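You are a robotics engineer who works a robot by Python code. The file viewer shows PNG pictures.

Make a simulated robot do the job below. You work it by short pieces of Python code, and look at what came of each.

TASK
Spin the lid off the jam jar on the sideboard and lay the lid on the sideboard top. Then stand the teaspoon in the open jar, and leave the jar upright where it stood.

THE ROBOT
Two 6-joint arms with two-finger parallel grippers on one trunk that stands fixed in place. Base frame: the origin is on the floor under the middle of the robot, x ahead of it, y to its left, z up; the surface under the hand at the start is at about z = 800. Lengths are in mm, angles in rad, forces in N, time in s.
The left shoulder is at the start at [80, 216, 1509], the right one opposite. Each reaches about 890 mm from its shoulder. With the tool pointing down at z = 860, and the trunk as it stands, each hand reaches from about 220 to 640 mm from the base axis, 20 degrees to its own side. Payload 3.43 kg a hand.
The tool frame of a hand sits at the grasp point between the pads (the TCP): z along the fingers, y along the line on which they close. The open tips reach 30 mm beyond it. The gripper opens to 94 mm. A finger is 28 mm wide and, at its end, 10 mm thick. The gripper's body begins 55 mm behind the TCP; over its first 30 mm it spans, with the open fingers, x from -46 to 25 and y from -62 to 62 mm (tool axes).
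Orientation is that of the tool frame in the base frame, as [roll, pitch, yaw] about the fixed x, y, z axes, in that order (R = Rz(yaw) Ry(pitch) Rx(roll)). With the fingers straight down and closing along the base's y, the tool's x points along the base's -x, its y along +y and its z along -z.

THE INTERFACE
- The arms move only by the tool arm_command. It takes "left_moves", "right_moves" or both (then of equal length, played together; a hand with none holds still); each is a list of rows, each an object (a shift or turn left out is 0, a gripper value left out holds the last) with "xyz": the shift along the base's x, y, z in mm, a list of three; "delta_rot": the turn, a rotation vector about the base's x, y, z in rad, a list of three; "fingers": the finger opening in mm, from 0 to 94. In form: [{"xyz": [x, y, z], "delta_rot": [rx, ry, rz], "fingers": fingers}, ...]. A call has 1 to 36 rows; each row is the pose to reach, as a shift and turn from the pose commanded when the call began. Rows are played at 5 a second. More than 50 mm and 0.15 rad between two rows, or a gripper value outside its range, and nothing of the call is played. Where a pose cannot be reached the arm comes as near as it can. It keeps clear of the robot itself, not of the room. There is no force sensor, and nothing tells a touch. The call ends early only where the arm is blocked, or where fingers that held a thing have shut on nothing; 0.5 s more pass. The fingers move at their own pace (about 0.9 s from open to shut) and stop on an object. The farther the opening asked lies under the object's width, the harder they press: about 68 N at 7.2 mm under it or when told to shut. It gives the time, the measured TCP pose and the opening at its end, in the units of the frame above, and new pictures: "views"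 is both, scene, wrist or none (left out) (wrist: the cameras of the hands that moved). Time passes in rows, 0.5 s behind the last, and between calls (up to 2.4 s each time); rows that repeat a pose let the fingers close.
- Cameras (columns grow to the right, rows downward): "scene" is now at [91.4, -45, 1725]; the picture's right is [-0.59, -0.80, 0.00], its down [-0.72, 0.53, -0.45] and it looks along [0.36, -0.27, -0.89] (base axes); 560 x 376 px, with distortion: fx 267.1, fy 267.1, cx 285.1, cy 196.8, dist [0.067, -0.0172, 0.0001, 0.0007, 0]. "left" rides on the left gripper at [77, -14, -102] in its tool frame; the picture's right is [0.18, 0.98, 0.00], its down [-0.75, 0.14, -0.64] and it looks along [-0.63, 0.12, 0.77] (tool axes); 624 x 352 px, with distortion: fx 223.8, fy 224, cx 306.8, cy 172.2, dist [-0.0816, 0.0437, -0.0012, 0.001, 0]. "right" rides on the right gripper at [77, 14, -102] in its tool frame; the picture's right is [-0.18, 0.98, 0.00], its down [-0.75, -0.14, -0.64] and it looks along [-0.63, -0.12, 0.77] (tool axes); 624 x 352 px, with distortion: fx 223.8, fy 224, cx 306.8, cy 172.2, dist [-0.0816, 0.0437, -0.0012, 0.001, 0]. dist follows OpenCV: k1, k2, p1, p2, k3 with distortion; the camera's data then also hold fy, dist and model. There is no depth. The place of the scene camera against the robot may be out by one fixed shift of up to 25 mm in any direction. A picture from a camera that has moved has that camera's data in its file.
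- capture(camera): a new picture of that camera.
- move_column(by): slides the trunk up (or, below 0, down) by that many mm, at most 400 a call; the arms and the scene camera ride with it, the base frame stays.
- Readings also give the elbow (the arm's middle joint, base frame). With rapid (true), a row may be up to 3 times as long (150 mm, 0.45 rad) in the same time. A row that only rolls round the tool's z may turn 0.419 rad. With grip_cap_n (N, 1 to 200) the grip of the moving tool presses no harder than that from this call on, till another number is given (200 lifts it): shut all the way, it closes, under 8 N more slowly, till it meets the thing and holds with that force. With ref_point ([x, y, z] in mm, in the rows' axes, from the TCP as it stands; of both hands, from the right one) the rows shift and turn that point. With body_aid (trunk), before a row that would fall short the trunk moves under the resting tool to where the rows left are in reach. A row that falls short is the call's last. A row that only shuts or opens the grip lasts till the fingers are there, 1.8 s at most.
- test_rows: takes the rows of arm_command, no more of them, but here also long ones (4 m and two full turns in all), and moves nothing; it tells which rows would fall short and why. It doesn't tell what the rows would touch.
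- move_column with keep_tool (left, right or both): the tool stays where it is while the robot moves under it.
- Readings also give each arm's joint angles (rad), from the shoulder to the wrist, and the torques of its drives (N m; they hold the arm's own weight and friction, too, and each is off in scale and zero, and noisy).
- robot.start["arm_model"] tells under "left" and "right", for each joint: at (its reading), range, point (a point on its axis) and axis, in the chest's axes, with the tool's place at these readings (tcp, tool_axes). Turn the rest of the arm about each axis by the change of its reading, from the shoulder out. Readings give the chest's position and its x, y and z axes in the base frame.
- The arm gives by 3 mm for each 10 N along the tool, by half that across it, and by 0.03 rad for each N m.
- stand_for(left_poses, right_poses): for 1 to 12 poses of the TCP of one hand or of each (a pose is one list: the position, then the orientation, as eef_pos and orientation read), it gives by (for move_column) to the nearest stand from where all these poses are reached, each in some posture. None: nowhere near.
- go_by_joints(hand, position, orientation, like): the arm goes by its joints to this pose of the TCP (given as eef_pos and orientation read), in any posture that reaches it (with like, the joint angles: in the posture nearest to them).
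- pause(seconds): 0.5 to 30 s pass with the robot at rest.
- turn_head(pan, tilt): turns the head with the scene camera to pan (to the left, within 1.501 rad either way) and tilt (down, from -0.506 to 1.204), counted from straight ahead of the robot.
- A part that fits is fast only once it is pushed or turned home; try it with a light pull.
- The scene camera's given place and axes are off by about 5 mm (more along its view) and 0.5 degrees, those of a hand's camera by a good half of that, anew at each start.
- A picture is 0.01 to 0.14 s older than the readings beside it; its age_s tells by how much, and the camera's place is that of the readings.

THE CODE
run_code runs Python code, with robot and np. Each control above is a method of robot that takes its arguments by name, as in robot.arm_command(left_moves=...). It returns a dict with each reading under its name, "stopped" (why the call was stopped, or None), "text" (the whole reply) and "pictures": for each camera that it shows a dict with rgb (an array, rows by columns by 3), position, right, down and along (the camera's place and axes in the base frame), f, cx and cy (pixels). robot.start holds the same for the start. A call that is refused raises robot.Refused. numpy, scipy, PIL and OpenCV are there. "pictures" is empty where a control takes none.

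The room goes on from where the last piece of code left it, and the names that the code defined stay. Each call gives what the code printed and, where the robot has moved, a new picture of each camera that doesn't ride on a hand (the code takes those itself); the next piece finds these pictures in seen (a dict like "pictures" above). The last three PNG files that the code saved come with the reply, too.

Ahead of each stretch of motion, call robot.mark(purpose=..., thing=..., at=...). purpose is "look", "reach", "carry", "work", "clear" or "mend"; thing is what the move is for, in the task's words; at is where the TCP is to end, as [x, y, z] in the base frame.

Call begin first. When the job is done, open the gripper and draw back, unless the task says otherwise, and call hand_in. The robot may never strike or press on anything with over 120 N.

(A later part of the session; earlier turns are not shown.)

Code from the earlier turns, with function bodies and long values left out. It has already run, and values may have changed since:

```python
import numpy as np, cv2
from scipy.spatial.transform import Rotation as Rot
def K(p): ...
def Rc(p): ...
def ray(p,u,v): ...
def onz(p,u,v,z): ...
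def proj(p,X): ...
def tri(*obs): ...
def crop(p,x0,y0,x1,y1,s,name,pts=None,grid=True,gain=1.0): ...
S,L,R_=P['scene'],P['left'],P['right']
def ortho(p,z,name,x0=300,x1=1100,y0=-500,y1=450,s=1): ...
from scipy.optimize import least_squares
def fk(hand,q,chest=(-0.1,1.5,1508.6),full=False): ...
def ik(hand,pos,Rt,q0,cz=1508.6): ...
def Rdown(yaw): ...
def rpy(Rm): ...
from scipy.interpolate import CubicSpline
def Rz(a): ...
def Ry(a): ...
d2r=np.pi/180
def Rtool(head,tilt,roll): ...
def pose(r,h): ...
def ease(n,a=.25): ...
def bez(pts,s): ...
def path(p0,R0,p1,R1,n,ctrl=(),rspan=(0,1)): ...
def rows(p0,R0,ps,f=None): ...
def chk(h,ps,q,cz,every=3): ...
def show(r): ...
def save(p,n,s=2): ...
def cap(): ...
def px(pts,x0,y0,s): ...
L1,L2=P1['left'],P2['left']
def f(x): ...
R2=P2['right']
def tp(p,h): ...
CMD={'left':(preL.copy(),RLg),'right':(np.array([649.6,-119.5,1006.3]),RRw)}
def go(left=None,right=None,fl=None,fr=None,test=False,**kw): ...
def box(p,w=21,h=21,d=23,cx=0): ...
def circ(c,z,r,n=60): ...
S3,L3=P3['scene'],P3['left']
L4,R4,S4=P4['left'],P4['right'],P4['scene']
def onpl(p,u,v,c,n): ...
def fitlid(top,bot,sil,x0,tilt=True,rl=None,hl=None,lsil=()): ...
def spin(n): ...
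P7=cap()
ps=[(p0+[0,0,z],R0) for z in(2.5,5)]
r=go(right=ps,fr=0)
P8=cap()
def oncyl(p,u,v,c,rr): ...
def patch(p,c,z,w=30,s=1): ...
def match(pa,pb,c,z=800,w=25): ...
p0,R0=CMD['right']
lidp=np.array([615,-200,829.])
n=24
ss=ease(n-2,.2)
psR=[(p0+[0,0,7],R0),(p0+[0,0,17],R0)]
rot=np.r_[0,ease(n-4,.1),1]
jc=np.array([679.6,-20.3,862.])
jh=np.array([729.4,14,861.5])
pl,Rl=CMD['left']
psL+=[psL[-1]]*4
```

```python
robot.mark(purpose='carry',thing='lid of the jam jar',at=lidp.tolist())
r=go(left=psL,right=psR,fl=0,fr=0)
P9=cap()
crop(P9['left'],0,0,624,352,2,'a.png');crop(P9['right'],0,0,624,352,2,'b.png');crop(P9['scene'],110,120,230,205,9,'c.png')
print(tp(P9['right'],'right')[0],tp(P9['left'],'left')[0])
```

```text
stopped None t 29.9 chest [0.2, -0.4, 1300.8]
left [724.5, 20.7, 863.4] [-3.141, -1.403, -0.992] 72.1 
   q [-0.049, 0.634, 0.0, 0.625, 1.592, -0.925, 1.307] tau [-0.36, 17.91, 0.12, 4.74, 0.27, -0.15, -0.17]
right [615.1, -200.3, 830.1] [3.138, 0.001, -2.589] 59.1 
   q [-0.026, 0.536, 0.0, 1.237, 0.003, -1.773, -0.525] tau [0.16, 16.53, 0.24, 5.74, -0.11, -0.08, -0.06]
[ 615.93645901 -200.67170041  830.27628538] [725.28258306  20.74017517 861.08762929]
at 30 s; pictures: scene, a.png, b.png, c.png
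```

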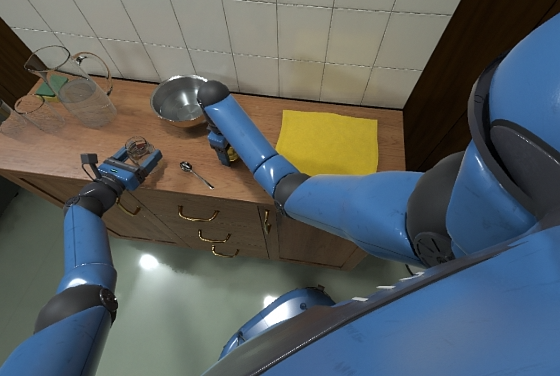

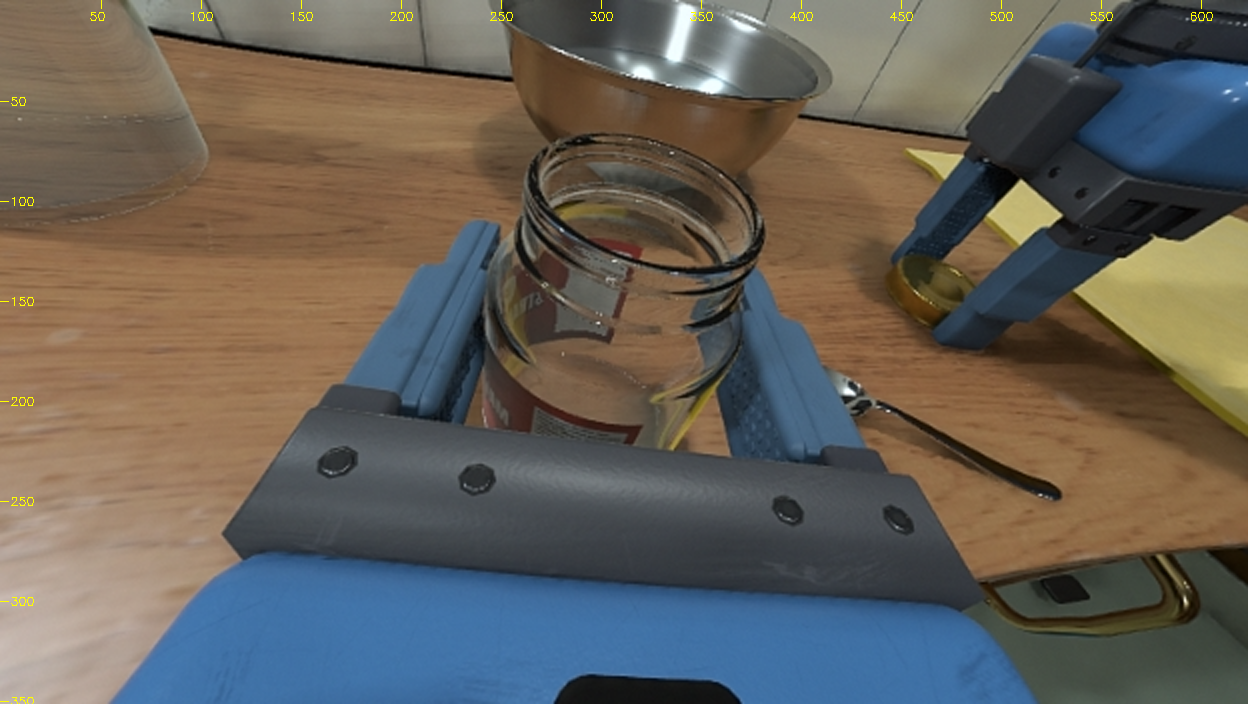

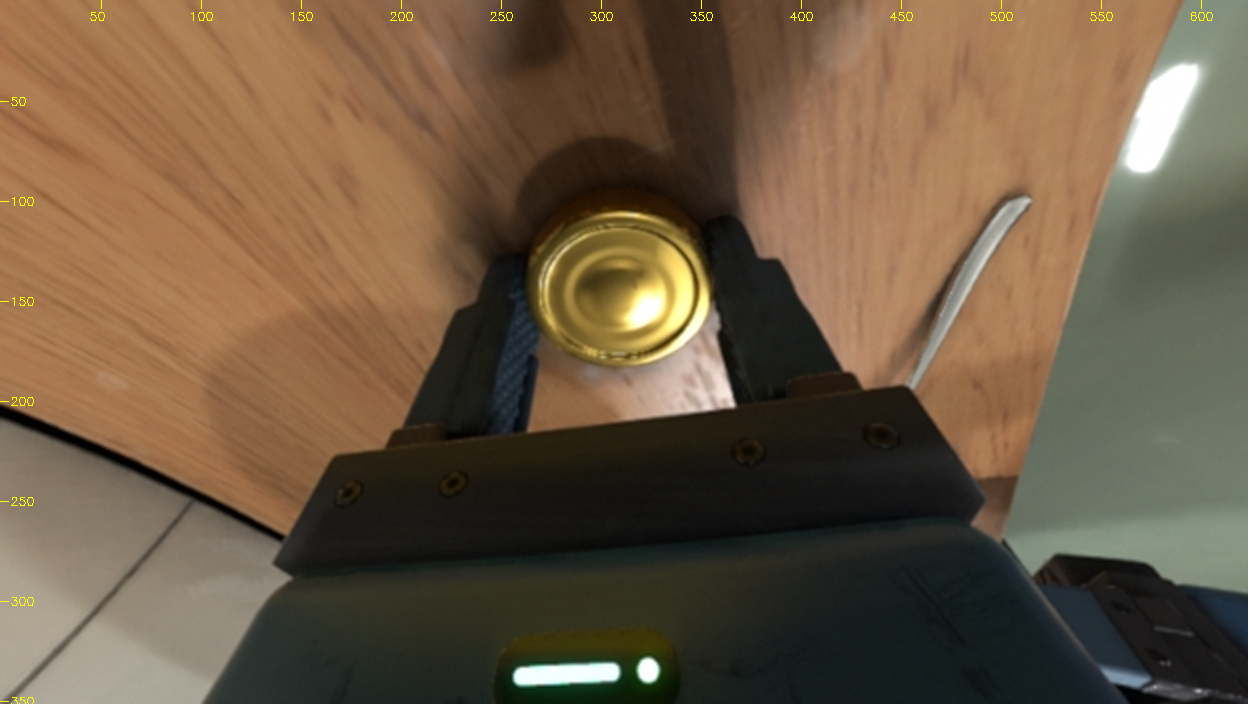

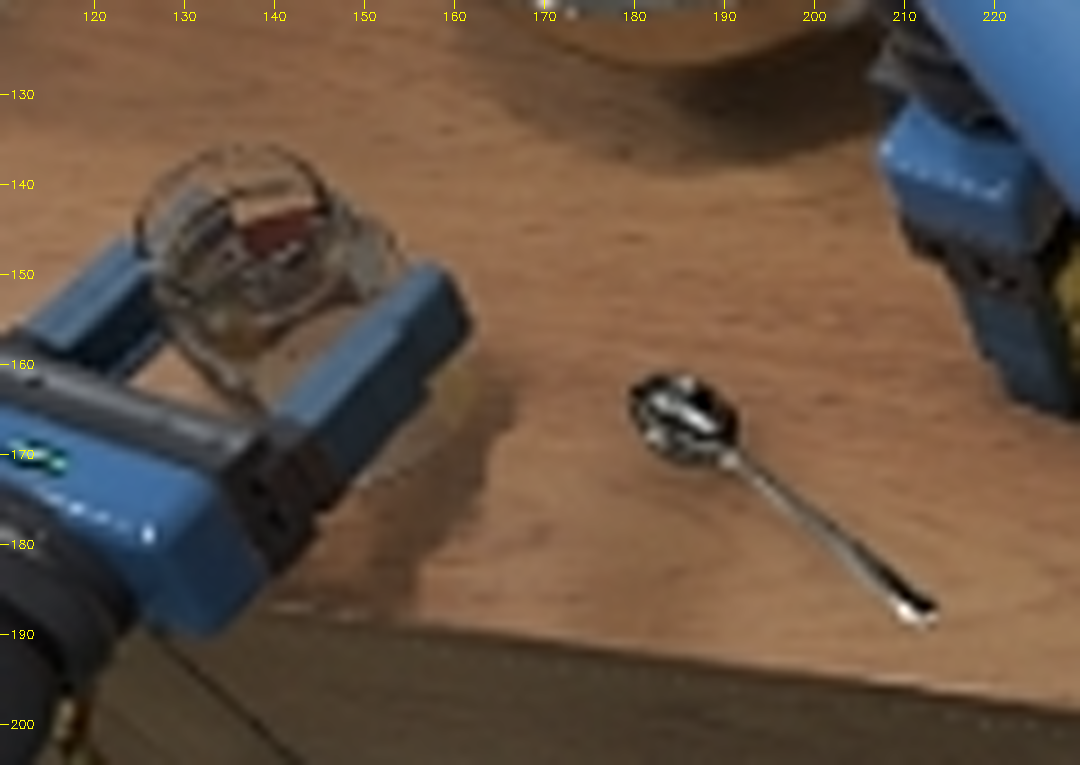

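```python
R9,L9=P9['right'],P9['left']
crop(L3,410,185,624,335,5,'a.png',gain=1.5);crop(R9,430,85,540,205,8,'b.png',gain=1.0);crop(L9,400,170,545,265,7,'c.png',gain=1.5)
for c in[(560,-160),(550,-260),(600,-290)]:
    print(c,'R9-R7',match(R9,P7['right'],c,w=18),'\n   R9-R2',match(R9,R2,c,w=18),'\n   R9-R0',match(R9,R_,c,w=18),'\n   R9-L4',match(R9,L4,c,w=18))
```

```text
(560, -160) R9-R7 (0.18, array([  3.5, -10. ]), array([ 562.6, -165.5,  803.9]), [4.5, 4.5]) 
   R9-R2 (0.33, array([10.,  5.]), array([ 563.7, -155.8,  788.6]), [2.7, 2.7]) 
   R9-R0 (0.44, array([ -2.5, -10. ]), array([ 555.3, -169.2,  813.6]), [3.2, 3.2]) 
   R9-L4 (0.2, array([2.5, 2. ]), array([ 561.1, -159.6,  798.7]), [0.9, 0.9])
(550, -260) R9-R7 (0.09, array([-10. ,  -5.5]), array([ 548.9, -257.2,  809. ]), [0.8, 0.8]) 
   R9-R2 (0.75, array([-4.,  5.]), array([ 548.3, -256.6,  802.8]), [3.1, 3.1]) 
   R9-R0 (0.14, array([ 6.5, 10. ]), array([ 548.1, -249.8,  823.5]), [4.6, 4.6]) 
   R9-L4 (0.12, array([7., 8.]), array([ 552.5, -262. ,  794.3]), [2.3, 2.3])
(600, -290) R9-R7 (0.83, array([4., 0.]), array([ 601.9, -292.2,  797. ]), [0.9, 0.9]) 
   R9-R2 (0.66, array([3.5, 0.5]), array([ 602.3, -292.5,  794.9]), [0.1, 0.1]) 
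   R9-R0 (0.8, array([-1.5,  0.5]), array([ 600.7, -290.9,  797.1]), [0.7, 0.7]) 
   R9-L4 (0.81, array([-1. , -2.5]), array([ 599.3, -289.3,  801.5]), [0.1, 0.1])
at 30 s; pictures: a.png, b.png, c.png
```

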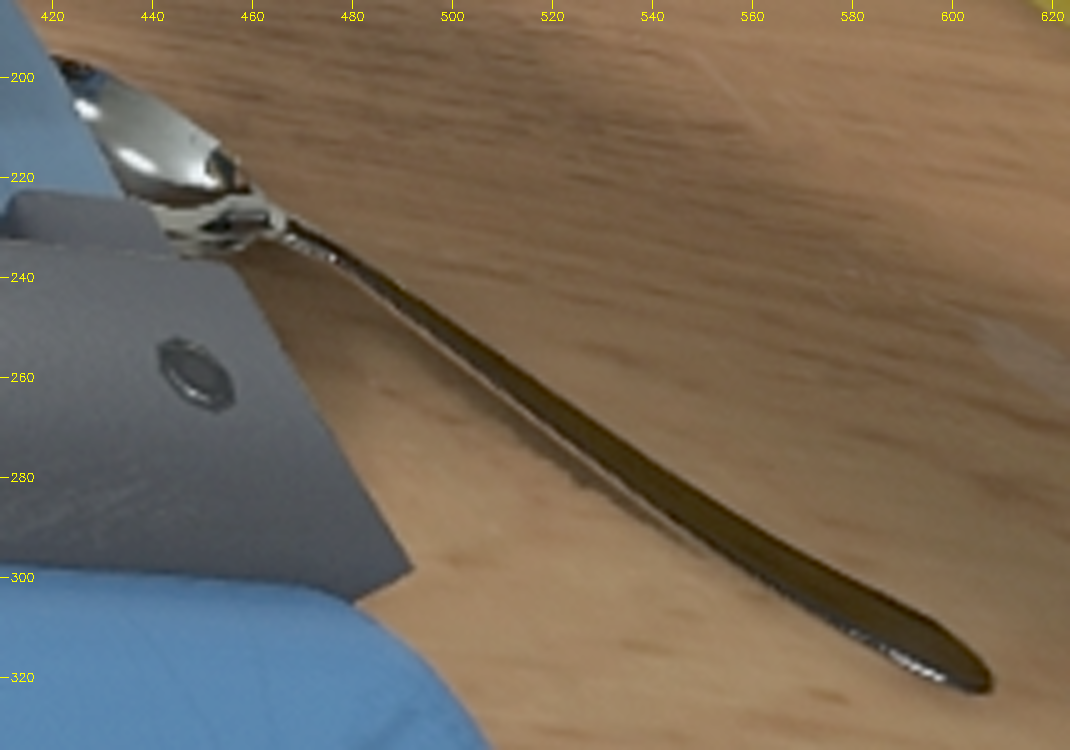

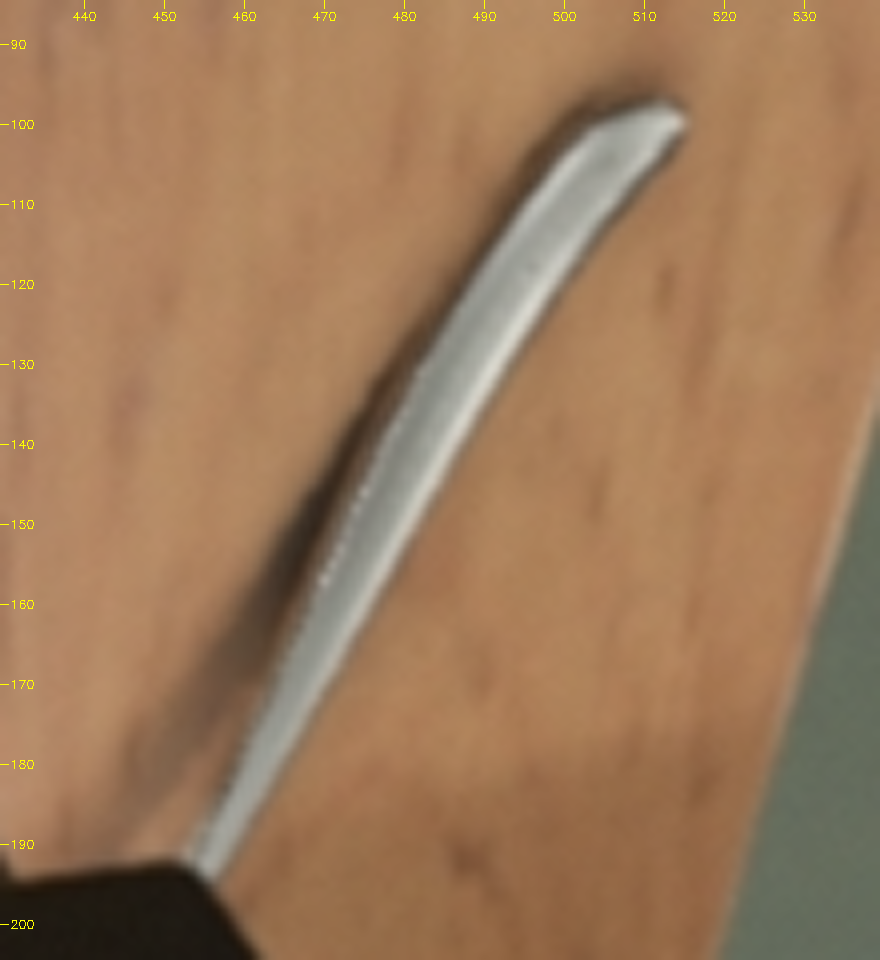

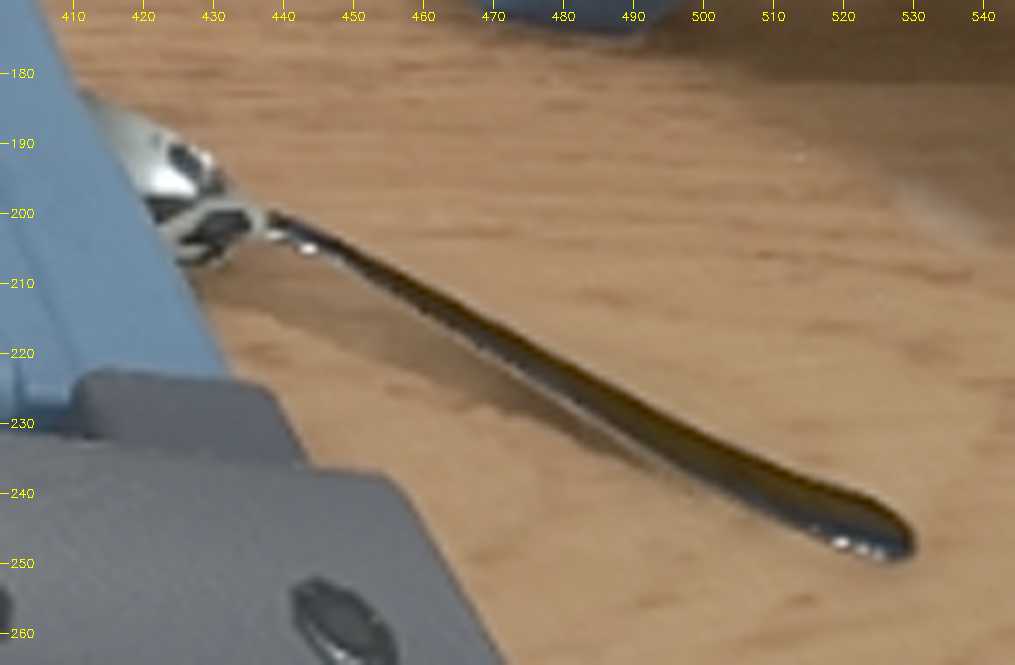

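```python
cl3=px([(280,226),(340,258),(400,302),(500,375),(600,452),(700,520),(800,580),(900,634),(985,680)],410,185,5)
cr9=px([(205,865),(262,750),(310,655),(360,560),(420,445),(480,335),(550,230),(620,150),(670,108)],430,85,8)
cl9=px([(265,222),(340,256),(450,320),(550,378),(650,435),(750,483),(840,516),(912,545)],400,170,7)
print(tri((L3,*cl3[-1]),(R9,*cr9[-1])),tri((L9,*cl9[-1]),(R9,*cr9[-1])),tri((R2,252.3,174.5),(R9,*cr9[-1])),tri((R4,319.5,176),(R9,*cr9[-1])))
def dense(c): 
    c=np.array(c);t=np.arange(len(c));return CubicSpline(t,c)(np.linspace(0,len(c)-1,200))
for q in cr9:
    best=min((tri((R9,*q),(L3,*w)) for w in dense(cl3)),key=lambda a:a[1][0]);print(best[0].round(1),best[1])
e0=np.array([544,-96.,0]);hd=15.0*d2r;ds=np.array([np.cos(hd),np.sin(hd),0]);ns=np.array([-ds[1],ds[0],0])
for p,cl in((L3,cl3),(R9,cr9),(L9,cl9)):
    print([(round(float((X-e0)@ds),1),round(float(X[2]),1)) for X in [onpl(p,*q,e0,ns) for q in cl]])
a=onz(R2,252.3,174.5,804);b=onz(R2,262,79.5,808);print(a,b,np.degrees(np.arctan2(*(b-a)[1::-1])),np.linalg.norm(b-a))
print('width',(onz(R9,*px([(505,235)],430,85,8)[0],802)-onz(R9,*px([(570,275)],430,85,8)[0],802))@ns)
mouth=px([(523,185),(545,148),(610,132),(690,152),(745,190),(765,228),(740,268),(670,274),(600,254),(545,220)],0,0,2)
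for z in(901,903,905):
    Q=np.array([onz(L9,*q,z)[:2] for q in mouth]);s=least_squares(lambda x:np.linalg.norm(Q-x[:2],axis=1)-x[2],[729,14,27]);print(z,s.x.round(1))
```

```text
(array([542.10756039, -92.57432935, 802.78180354]), [1.7, 1.7]) (array([542.36524406, -92.67023583, 802.63496369]), [1.4, 1.4]) (array([545.02903349, -95.33365612, 802.99807263]), [1.7, 1.7]) (array([545.4549788 , -96.13075004, 802.99330082]), [2.4, 2.4])
[615.  -75.  810.4] [0.0, 0.0]
[602.3 -78.6 808. ] [0.0, 0.0]
[592.6 -81.2 806.1] [0.0, 0.0]
[583.5 -83.4 804.1] [0.1, 0.1]
[572.9 -86.1 802.1] [0.1, 0.1]
[563.2 -88.8 800.8] [0.0, 0.0]
[554.1 -91.1 800.4] [0.0, 0.0]
[547.3 -92.5 800.9] [0.0, 0.0]
[543.5 -92.8 801.8] [0.0, 0.0]
[(87.9, 809.2), (78.7, 809.6), (68.1, 807.8), (51.0, 804.8), (34.2, 801.1), (20.0, 798.9), (8.3, 798.2), (-1.2, 798.4), (-8.5, 798.6)]
[(72.3, 812.2), (59.6, 809.6), (49.6, 807.8), (40.1, 806.2), (29.3, 804.3), (19.5, 802.8), (10.3, 802.5), (3.3, 803.5), (-0.5, 804.9)]
[(89.2, 810.3), (78.3, 809.6), (60.5, 806.2), (44.1, 803.0), (27.8, 799.9), (13.1, 798.3), (1.7, 798.7), (-7.5, 798.6)]
[547.19746374 -95.91602938 804.        ] [679.74848795 -58.84795177 808.        ] 15.623722784790134 137.69464912368446
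width -7.605779463500801
901 [730.1  12.   29.2]
903 [728.6  15.3  28.1]
905 [727.2  18.5  27.1]
at 30 s; pictures: none, as the robot has not moved
```

```python
hd=15.4*d2r;ds=np.array([np.cos(hd),np.sin(hd),0]);ns=np.array([-ds[1],ds[0],0]);e0=np.array([544.5,-94.5,0])
RSp=Rtool(15.4,3,0)
preS=e0+ds*14+[0,0,846]
p0,R0=CMD['right'];pl,Rl=CMD['left']
psR=[(p0+[0,0,8],R0)]+path(p0+[0,0,8],R0,preS,RSp,10,ctrl=[p0+[0,0,60],preS+[0,0,35]])
backL=pl-120*Rl[:,2]
psL=path(pl,Rl,backL,Rl,9);psL+=[psL[-1]]*2
chk('right',psR,r['right_joint angles'],1300,1)
robot.mark(purpose='clear',thing='lid of the jam jar',at=p0.tolist())
r=go(left=[(pl,Rl)],right=[(p0,R0)],fl=94,fr=74)
if r['left_grip_width']>85 and r['right_grip_width']>68:
    robot.mark(purpose='reach',thing='teaspoon',at=preS.tolist())
    r=go(left=psL,right=psR,fl=94,fr=[74]*4+[24]*7)
P10=cap()
crop(P10['left'],0,0,624,352,2,'a.png');crop(P10['right'],0,0,624,352,2,'b.png')
```

```text
right max step 23.1 0.036
  0 [ 615. -200.  837.] [-0.03  0.54  0.    1.25  0.   -1.79 -0.52] 0.0
  1 [ 615. -199.  843.] [-0.03  0.54  0.    1.27  0.   -1.81 -0.51] 0.0
  2 [ 613. -195.  854.] [-0.03  0.53  0.    1.31  0.   -1.84 -0.48] 0.0
  3 [ 606. -183.  865.] [-0.06  0.52  0.    1.37  0.   -1.88 -0.42] 0.0
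  4 [ 597. -166.  872.] [-0.09  0.5   0.    1.43  0.01 -1.91 -0.35] 0.0
  5 [ 586. -145.  874.] [-0.13  0.47  0.    1.48  0.01 -1.93 -0.27] 0.0
  6 [ 576. -125.  872.] [-0.18  0.45  0.    1.52  0.01 -1.93 -0.2 ] 0.0
  7 [ 567. -107.  866.] [-0.21  0.42  0.    1.54  0.   -1.92 -0.12] 0.0
  8 [560. -95. 858.] [-0.24  0.4   0.    1.54  0.   -1.9  -0.06] 0.0
  9 [558. -91. 850.] [-0.25  0.39  0.    1.53  0.   -1.87 -0.03] 0.0
  10 [558. -91. 846.] [-0.25  0.39  0.    1.52  0.   -1.86 -0.02] 0.0
stopped None t 30.6 chest [0.3, -0.2, 1300.7]
left [724.9, 20.8, 862.2] [3.121, -1.392, -0.974] 93.9 
   q [-0.049, 0.632, 0.0, 0.628, 1.58, -0.923, 1.319] tau [-0.21, 21.04, 0.47, 6.03, 0.74, -0.12, -0.03]
right [615.5, -200.2, 830.0] [-3.141, 0.003, -2.591] 74.0 
   q [-0.026, 0.536, 0.0, 1.237, 0.0, -1.772, -0.524] tau [0.14, 15.46, 0.26, 5.48, -0.06, -0.27, 0.0]
stopped None t 33.3 chest [0.6, -0.4, 1300.7]
left [659.9, 119.2, 882.6] [3.126, -1.392, -0.975] 93.9 
   q [0.152, 0.354, 0.0, 1.161, 1.401, -1.141, 1.593] tau [-0.13, 16.7, 0.11, 6.02, 1.0, 0.16, -0.09]
right [557.6, -91.4, 845.3] [3.138, 0.048, -2.871] 24.4 
   q [-0.253, 0.391, 0.0, 1.52, 0.003, -1.862, -0.016] tau [0.01, 15.79, 0.26, 5.66, -0.14, -0.23, -0.03]
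at 33 s; pictures: scene, a.png, b.png
```

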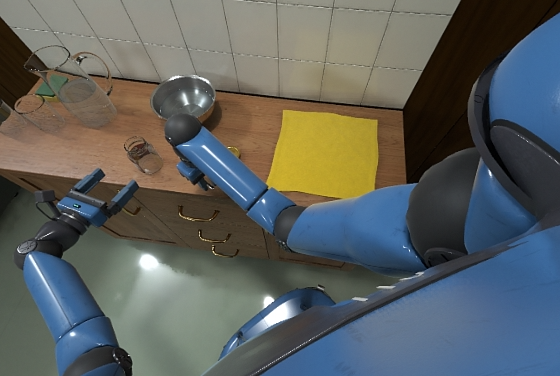

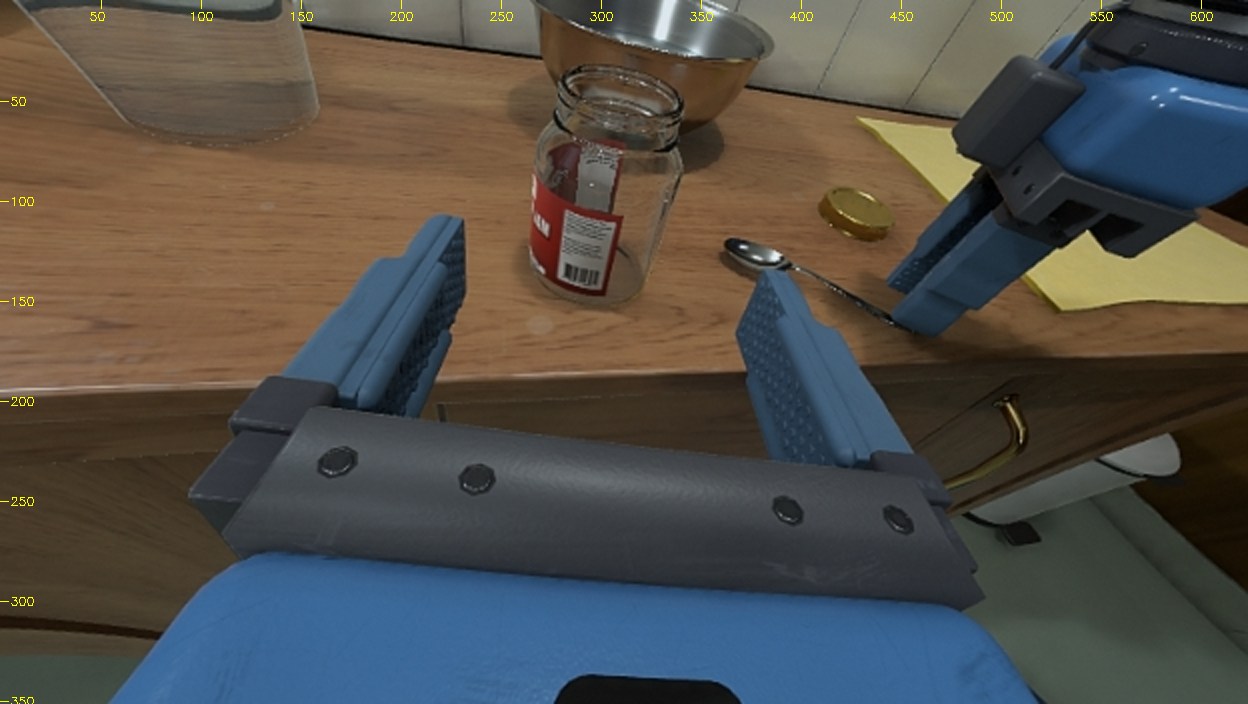

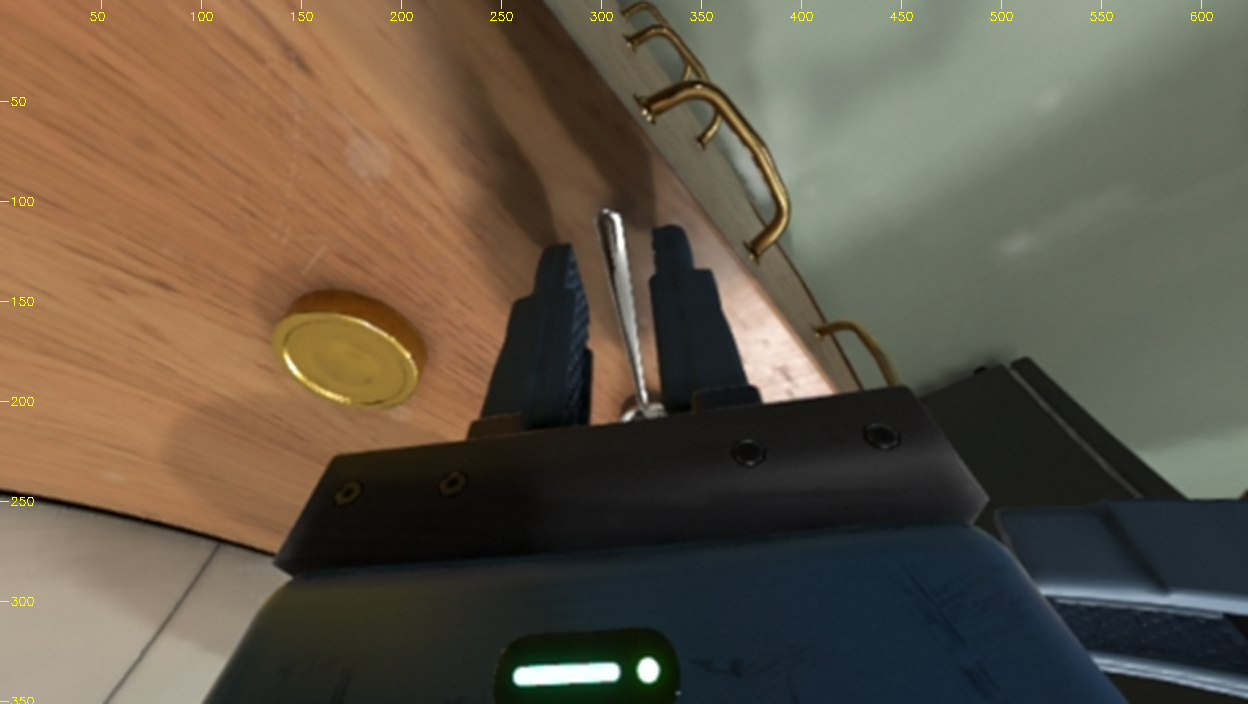

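```python
R10,L10=P10['right'],P10['left'];pp,Rm=tp(R10,'right');print(pp)
prof=[(0,802.5),(10,801),(20,801.5),(30,803),(40,805),(50,807),(60,808.5),(72,810.5),(88,811)]
pts=[e0+ds*s+[0,0,z] for s,z in prof]+[pp+Rm@np.array([x,y,30]) for y in(-12.2,12.2) for x in (-14,-7,0,7,14)]
crop(R10,250,90,370,220,8,'a.png',pts=proj(R10,pts),gain=1.3)
print(tri((R10,304.3,104),(R9,*cr9[-1])),onz(R10,304.3,104,803.5),onz(R10,322,202,811))
print('spot',tri((R10,183.5,78.5),(R9,418,22)))
crop(L10,245,15,365,165,7,'b.png',pts=proj(L10,circ([729,14.5],903,28)+circ([729,14.5],800,34)),gain=1.3)
```

```text
[558.85542244 -89.57119393 846.6421964 ]
(array([543.62646519, -91.95559355, 801.02026743]), [0.1, 0.1]) [542.52259375 -92.02784543 803.5       ] [633.99214552 -68.51784026 811.        ]
spot (array([ 532.71419992, -171.65651813,  798.41614046]), [0.2, 0.2])
at 33 s; pictures: a.png, b.png
```

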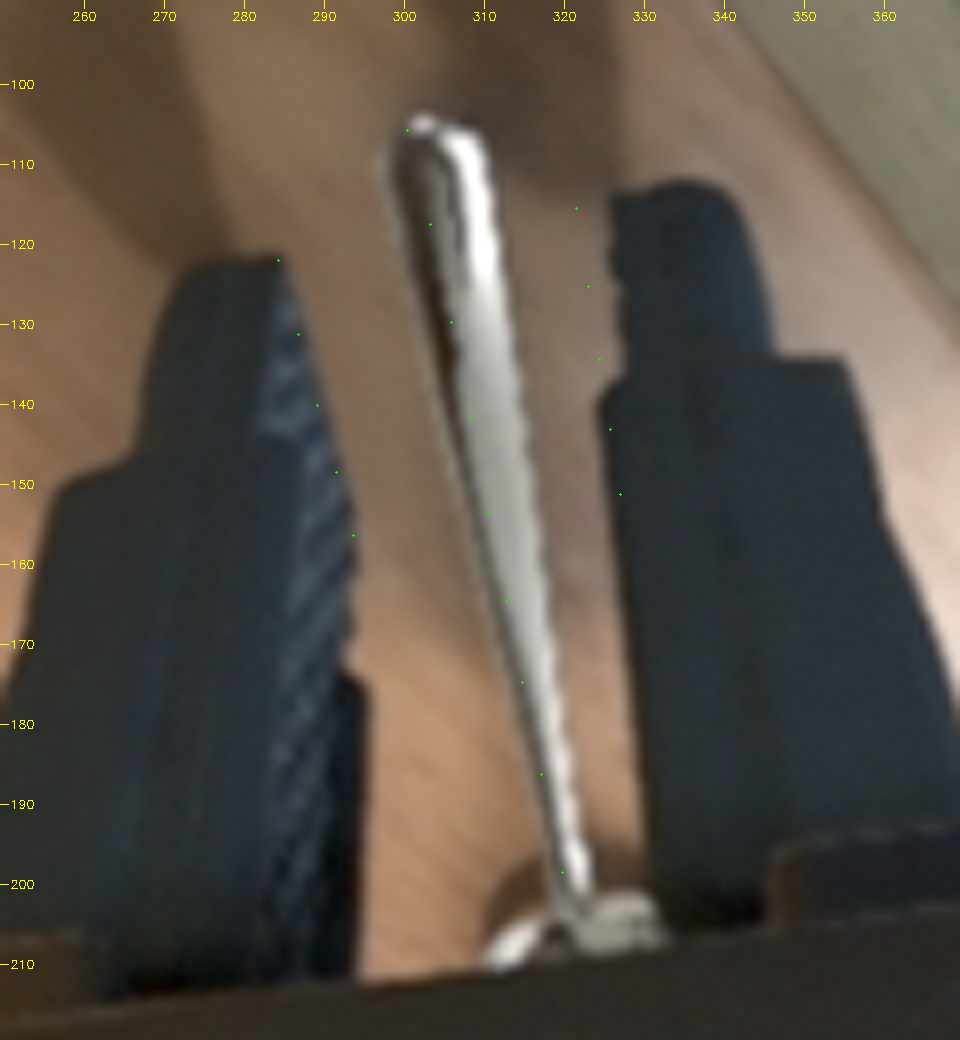

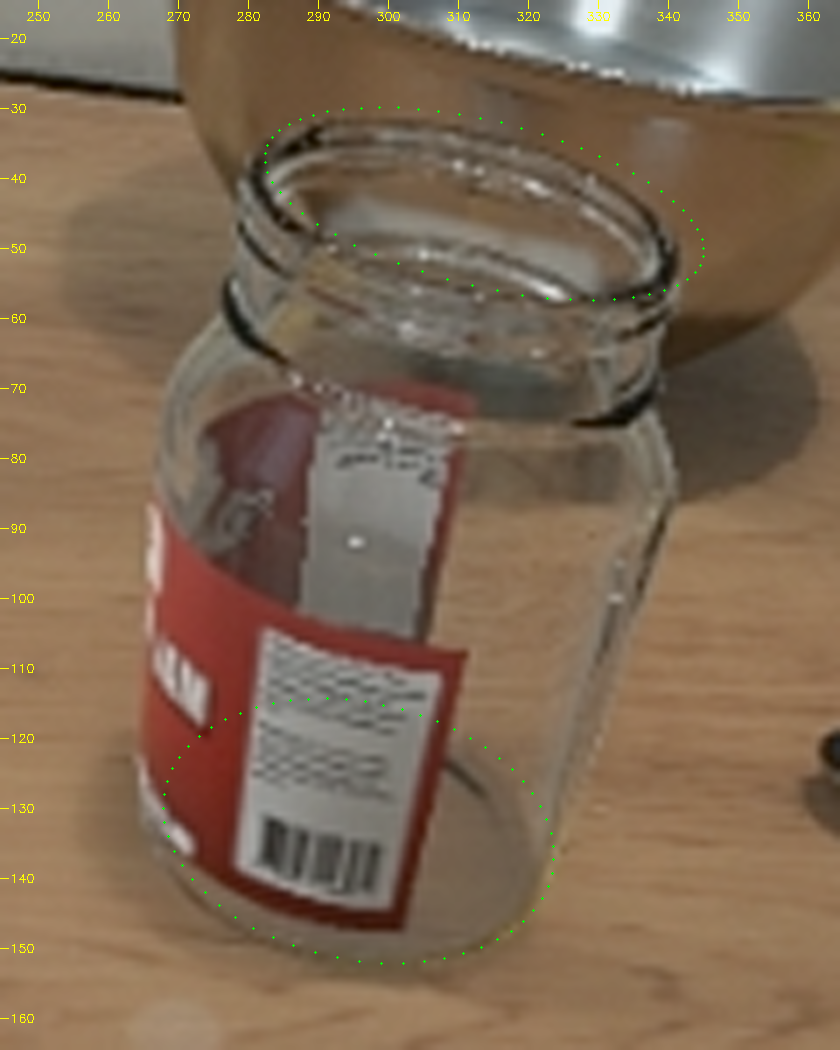

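```python
RS=Rtool(15.2,0.5,0);gS=e0+ds*14.5+[0,0,829.5]
ps=path(*CMD['right'],gS,RS,4);ps+=[ps[-1]]*2
robot.mark(purpose='reach',thing='teaspoon',at=gS.tolist())
r=go(right=ps,fr=[24]*4+[0,0],grip_cap_n=45)
P11=cap()
crop(P11['right'],250,90,370,220,7,'a.png',gain=1.5);crop(P11['left'],350,90,520,200,6,'b.png',gain=1.3)
```

```text
stopped None t 35.7 chest [0.5, -0.3, 1300.7]
left [660.6, 119.3, 883.1] [3.123, -1.392, -0.975] 93.9 
   q [0.154, 0.356, 0.0, 1.159, 1.401, -1.143, 1.593] tau [-0.56, 16.11, -0.2, 6.16, 1.0, 0.13, -0.09]
right [558.2, -90.6, 829.8] [-3.141, 0.007, -2.88] 8.2 
   q [-0.257, 0.408, 0.0, 1.445, -0.002, -1.845, -0.007] tau [0.29, 15.41, 0.38, 5.86, -0.08, -0.19, 0.0]
at 36 s; pictures: scene, a.png, b.png
```

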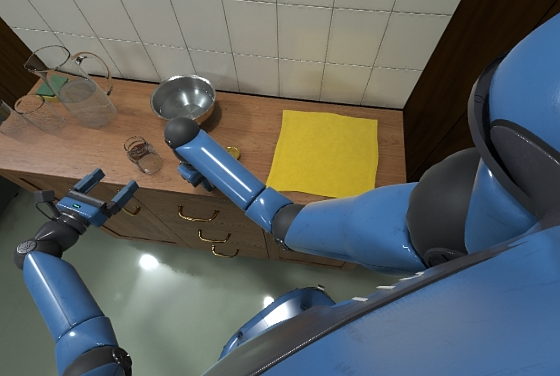

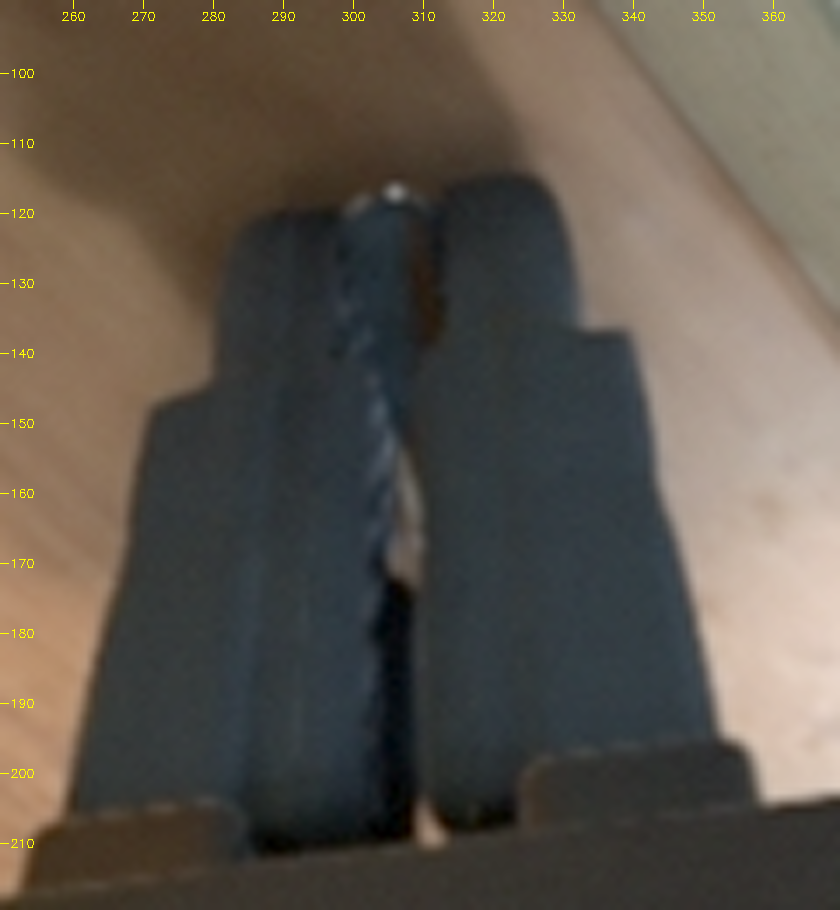

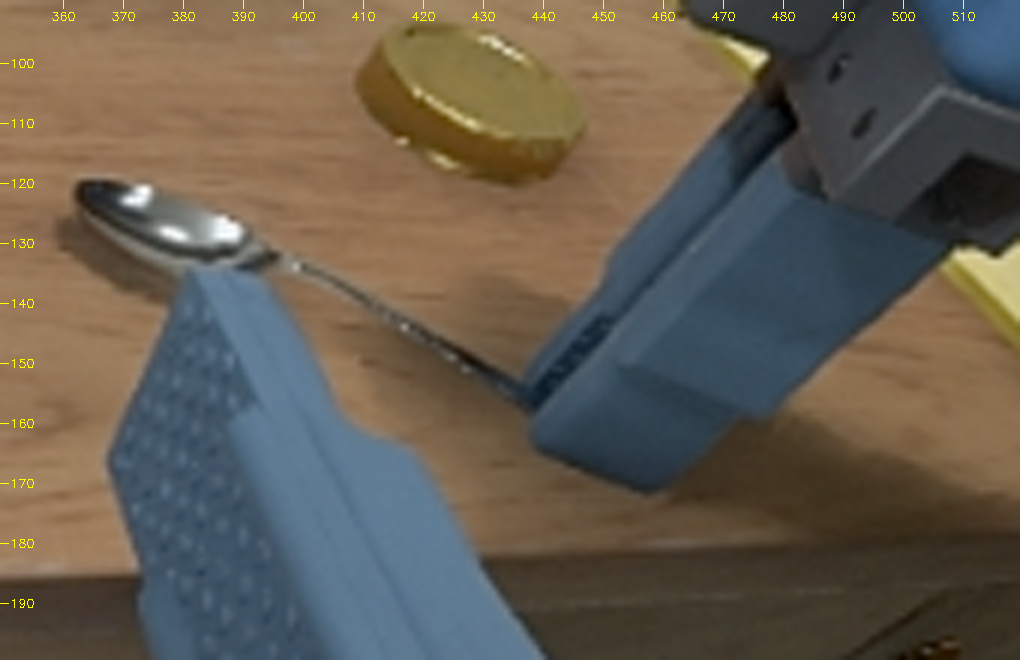

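```python
p0,R0=CMD['right']
ps=[(p0+[0,0,z],R0) for z in(3,10,20,30)]
robot.mark(purpose='carry',thing='teaspoon',at=ps[-1][0].tolist())
r=go(right=ps,fr=0)
P12=cap()
SP=np.array([(e0+ds*s+[0,0,z]-gS)@RS for s,z in prof+[(112,806),(138,810)]]);tipT=SP[-1];print(tipT)
pp,Rm=CMD['right']
crop(P12['left'],350,60,540,190,5,'b.png',gain=1.3,pts=proj(P12['left'],pp+SP@Rm.T))
crop(P11['left'],350,60,540,190,5,'a.png',gain=1.3,pts=proj(P11['left'],gS+SP@RS.T))
JC=np.array([730.5,15.,0]);H=45;hv=np.array([np.cos(H*d2r),np.sin(H*d2r),0])
RI=Rtool(H,69,180);preI=JC+hv*2+[0,0,925]-RI@tipT
def swing(n=28):
    rv=Rot.from_matrix(RI@Rm.T).as_rotvec()
    return [(bez([pp,pp+[15,-10,70],preI+[-90,-90,20],preI],s),Rot.from_rotvec(rv*s).as_matrix()@Rm) for s in ease(n,.18)]
ps=swing();chk('right',ps,r['right_joint angles'],1300.7,2)
for p,Q in ps[::2]:print((p+Q@tipT).round(),end=' ')
go(right=ps,fr=0,test=True)
```

```text
stopped None t 37.0 chest [0.6, -0.3, 1300.7]
left [660.7, 119.4, 883.1] [3.123, -1.392, -0.975] 93.9 
   q [0.154, 0.356, 0.0, 1.159, 1.401, -1.143, 1.593] tau [-0.16, 15.89, 0.33, 6.37, 0.92, 0.11, -0.11]
right [557.7, -90.9, 859.1] [-3.141, 0.007, -2.88] 8.2 
   q [-0.257, 0.424, 0.0, 1.51, -0.002, -1.929, -0.007] tau [0.35, 16.43, 0.39, 5.84, -0.08, -0.31, -0.03]
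[-123.32437768    0.43109545   20.57697807]
right max step 15.0 0.115
  0 [559. -91. 862.] [-0.25  0.43  0.    1.51  0.02 -1.93  0.01] 0.0
  2 [561. -92. 871.] [-0.22  0.45  0.    1.5   0.08 -1.96  0.1 ] 0.0
  4 [567. -92. 887.] [-0.17  0.48  0.    1.49  0.2  -2.    0.26] 0.0
  5 [571. -91. 898.] [-0.15  0.5   0.    1.48  0.28 -2.01  0.36] 2.5
  6 [576. -90. 909.] [-0.12  0.52  0.    1.47  0.35 -2.01  0.46] 4.4
  7 [582. -88. 920.] [-0.1   0.54  0.    1.46  0.42 -2.01  0.57] 4.3
  8 [588. -86. 932.] [-0.08  0.56  0.    1.45  0.49 -2.01  0.68] 2.2
  10 [601. -79. 955.] [-0.05  0.59  0.    1.44  0.63 -1.98  0.9 ] 0.0
  12 [617. -71. 977.] [-0.03  0.61  0.    1.44  0.74 -1.91  1.12] 0.0
  14 [635. -60. 997.] [-0.02  0.62  0.    1.44  0.82 -1.81  1.33] 0.0
  16 [ 654.  -47. 1016.] [-0.02  0.62  0.    1.44  0.87 -1.69  1.53] 0.0
  18 [ 674.  -32. 1031.] [-0.04  0.61  0.    1.45  0.89 -1.55  1.73] 0.0
  20 [ 695.  -15. 1042.] [-0.07  0.61  0.    1.45  0.87 -1.39  1.94] 0.0
  22 [ 717.    4. 1048.] [-0.12  0.61  0.    1.43  0.82 -1.22  2.15] 0.0
  24 [ 736.   21. 1049.] [-0.17  0.61  0.    1.4   0.74 -1.07  2.34] 0.0
  26 [ 747.   32. 1048.] [-0.2   0.62  0.    1.37  0.69 -0.98  2.46] 0.0
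  27 [ 749.   34. 1048.] [-0.21  0.62  0.    1.36  0.67 -0.96  2.49] 0.0
[679. -60. 842.] [683. -71. 848.] [689. -87. 859.] [ 695. -104.  872.] [ 699. -117.  885.] [ 702. -124.  896.] [ 705. -125.  906.] [ 706. -121.  915.] [ 708. -109.  921.] [710. -91. 927.] [713. -67. 929.] [719. -36. 930.] [726.  -7. 928.] [731.  12. 926.] right hand would fall short: row 7, 8 (row 7: joint 5 at its end (1 is at the shoulder); short by 13.0 mm and 0.122 rad; another posture of the arm reaches the last pose; with body_aid the robot looks for a place from which the rows are in reach)
at 37 s; pictures: scene, b.png, a.png
```

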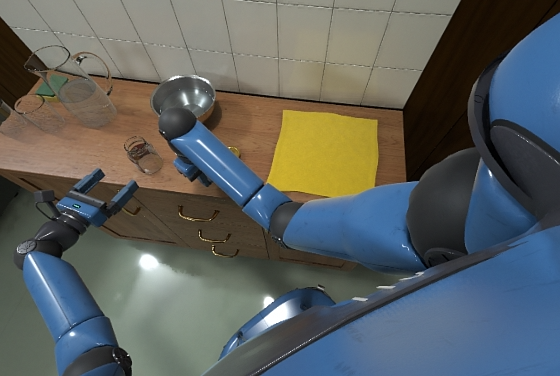

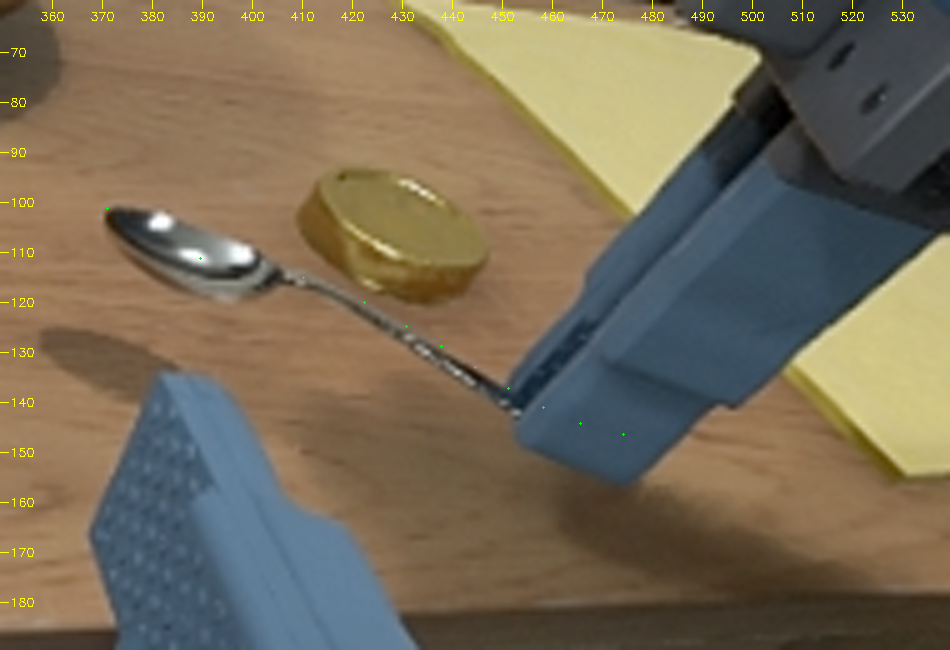

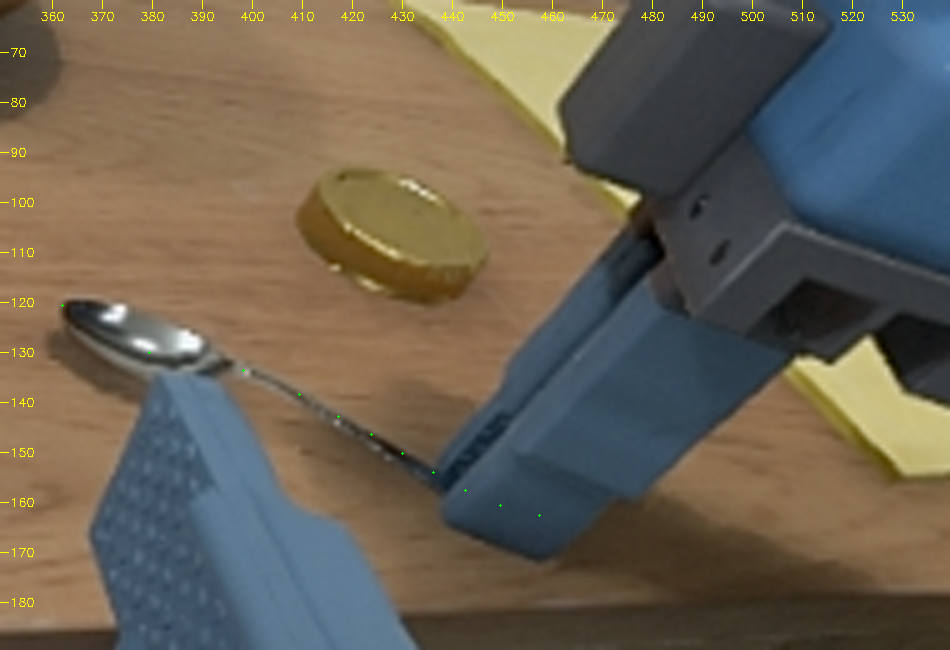

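```python
def swing(n=25):
    rv=Rot.from_matrix(RI@Rm.T).as_rotvec()
    return [(bez([pp,pp+[0,0,60],preI+[-100,-80,15],preI],s),Rot.from_rotvec(-ns*1.3*s*(1-s)**2).as_matrix()@Rot.from_rotvec(rv*s).as_matrix()@Rm) for s in ease(n,.18)]
ps=swing();chk('right',ps,r['right_joint angles'],1300.7,2)
for p,Q in ps[::2]:t=p+Q@tipT;print(t.round(),round(np.hypot(t[0]-821,t[1]+182)),round(np.hypot(*(t-JC)[:2])),end='; ')
t=robot.test_rows(right_moves=rows(*CMD['right'],ps,0))['text'];print(t)
if t.startswith('every row'):
    robot.mark(purpose='carry',thing='teaspoon',at=preI.tolist())
    r=go(right=ps,fr=0)
    P13=cap()
    pts=list(preI+SP@RI.T)+circ(JC,903,28)+circ(JC,800,34)
    crop(P13['left'],200,0,420,170,5,'a.png',gain=1.3,pts=proj(P13['left'],pts))
    crop(P13['right'],0,0,624,352,2,'b.png',gain=1.3,pts=proj(P13['right'],pts))
    crop(P13['scene'],70,70,200,190,8,'c.png',gain=1.3,pts=proj(P13['scene'],pts))
```

```text
right max step 17.1 0.133
  0 [559. -91. 862.] [-0.24  0.42  0.    1.52  0.02 -1.93  0.01] 0.0
  2 [559. -90. 871.] [-0.21  0.41  0.    1.57  0.1  -1.92  0.12] 0.0
  4 [564. -88. 890.] [-0.16  0.41  0.    1.62  0.25 -1.92  0.3 ] 0.0
  6 [573. -83. 914.] [-0.1   0.42  0.    1.63  0.42 -1.9   0.51] 0.0
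  8 [586. -76. 939.] [-0.06  0.45  0.    1.62  0.58 -1.87  0.74] 0.0
  10 [602. -67. 964.] [-0.03  0.49  0.    1.59  0.72 -1.81  0.97] 0.0
  12 [622. -55. 987.] [-0.02  0.52  0.    1.56  0.82 -1.73  1.2 ] 0.0
  14 [ 643.  -41. 1009.] [-0.03  0.54  0.    1.52  0.88 -1.62  1.45] 0.0
  16 [ 667.  -26. 1027.] [-0.05  0.56  0.    1.5   0.9  -1.49  1.69] 0.0
  18 [ 693.   -8. 1040.] [-0.09  0.58  0.    1.47  0.88 -1.34  1.94] 0.0
  20 [ 720.   12. 1048.] [-0.14  0.59  0.    1.44  0.8  -1.17  2.2 ] 0.0
  22 [ 740.   27. 1048.] [-0.18  0.61  0.    1.39  0.72 -1.03  2.39] 0.0
  24 [ 749.   34. 1048.] [-0.21  0.62  0.    1.36  0.67 -0.96  2.49] 0.0
[678. -61. 843.] 187 92; [682. -72. 857.] 177 99; [688. -88. 876.] 162 112; [ 695. -103.  893.] 149 123; [ 700. -112.  904.] 139 131; [ 705. -115.  912.] 134 133; [ 708. -112.  917.] 133 129; [ 709. -101.  921.] 138 118; [711. -82. 924.] 149 100; [713. -57. 927.] 165 74; [719. -25. 928.] 187 41; [727.   3. 926.] 207 13; [732.  16. 925.] 217 2; every row is in reach
stopped None t 42.2 chest [0.7, -0.2, 1300.7]
left [660.7, 119.6, 883.0] [3.123, -1.392, -0.973] 93.9 
   q [0.154, 0.356, 0.0, 1.159, 1.401, -1.143, 1.593] tau [-0.64, 16.29, -0.01, 6.31, 0.98, 0.07, -0.06]
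right [750.5, 33.3, 1046.7] [-3.141, -1.211, 0.785] 8.2 
   q [-0.211, 0.616, 0.0, 1.37, 0.672, -0.956, 2.487] tau [0.11, 19.54, 0.33, 6.81, 0.41, 0.8, -0.06]
at 42 s; pictures: scene, a.png, b.png, c.png
```

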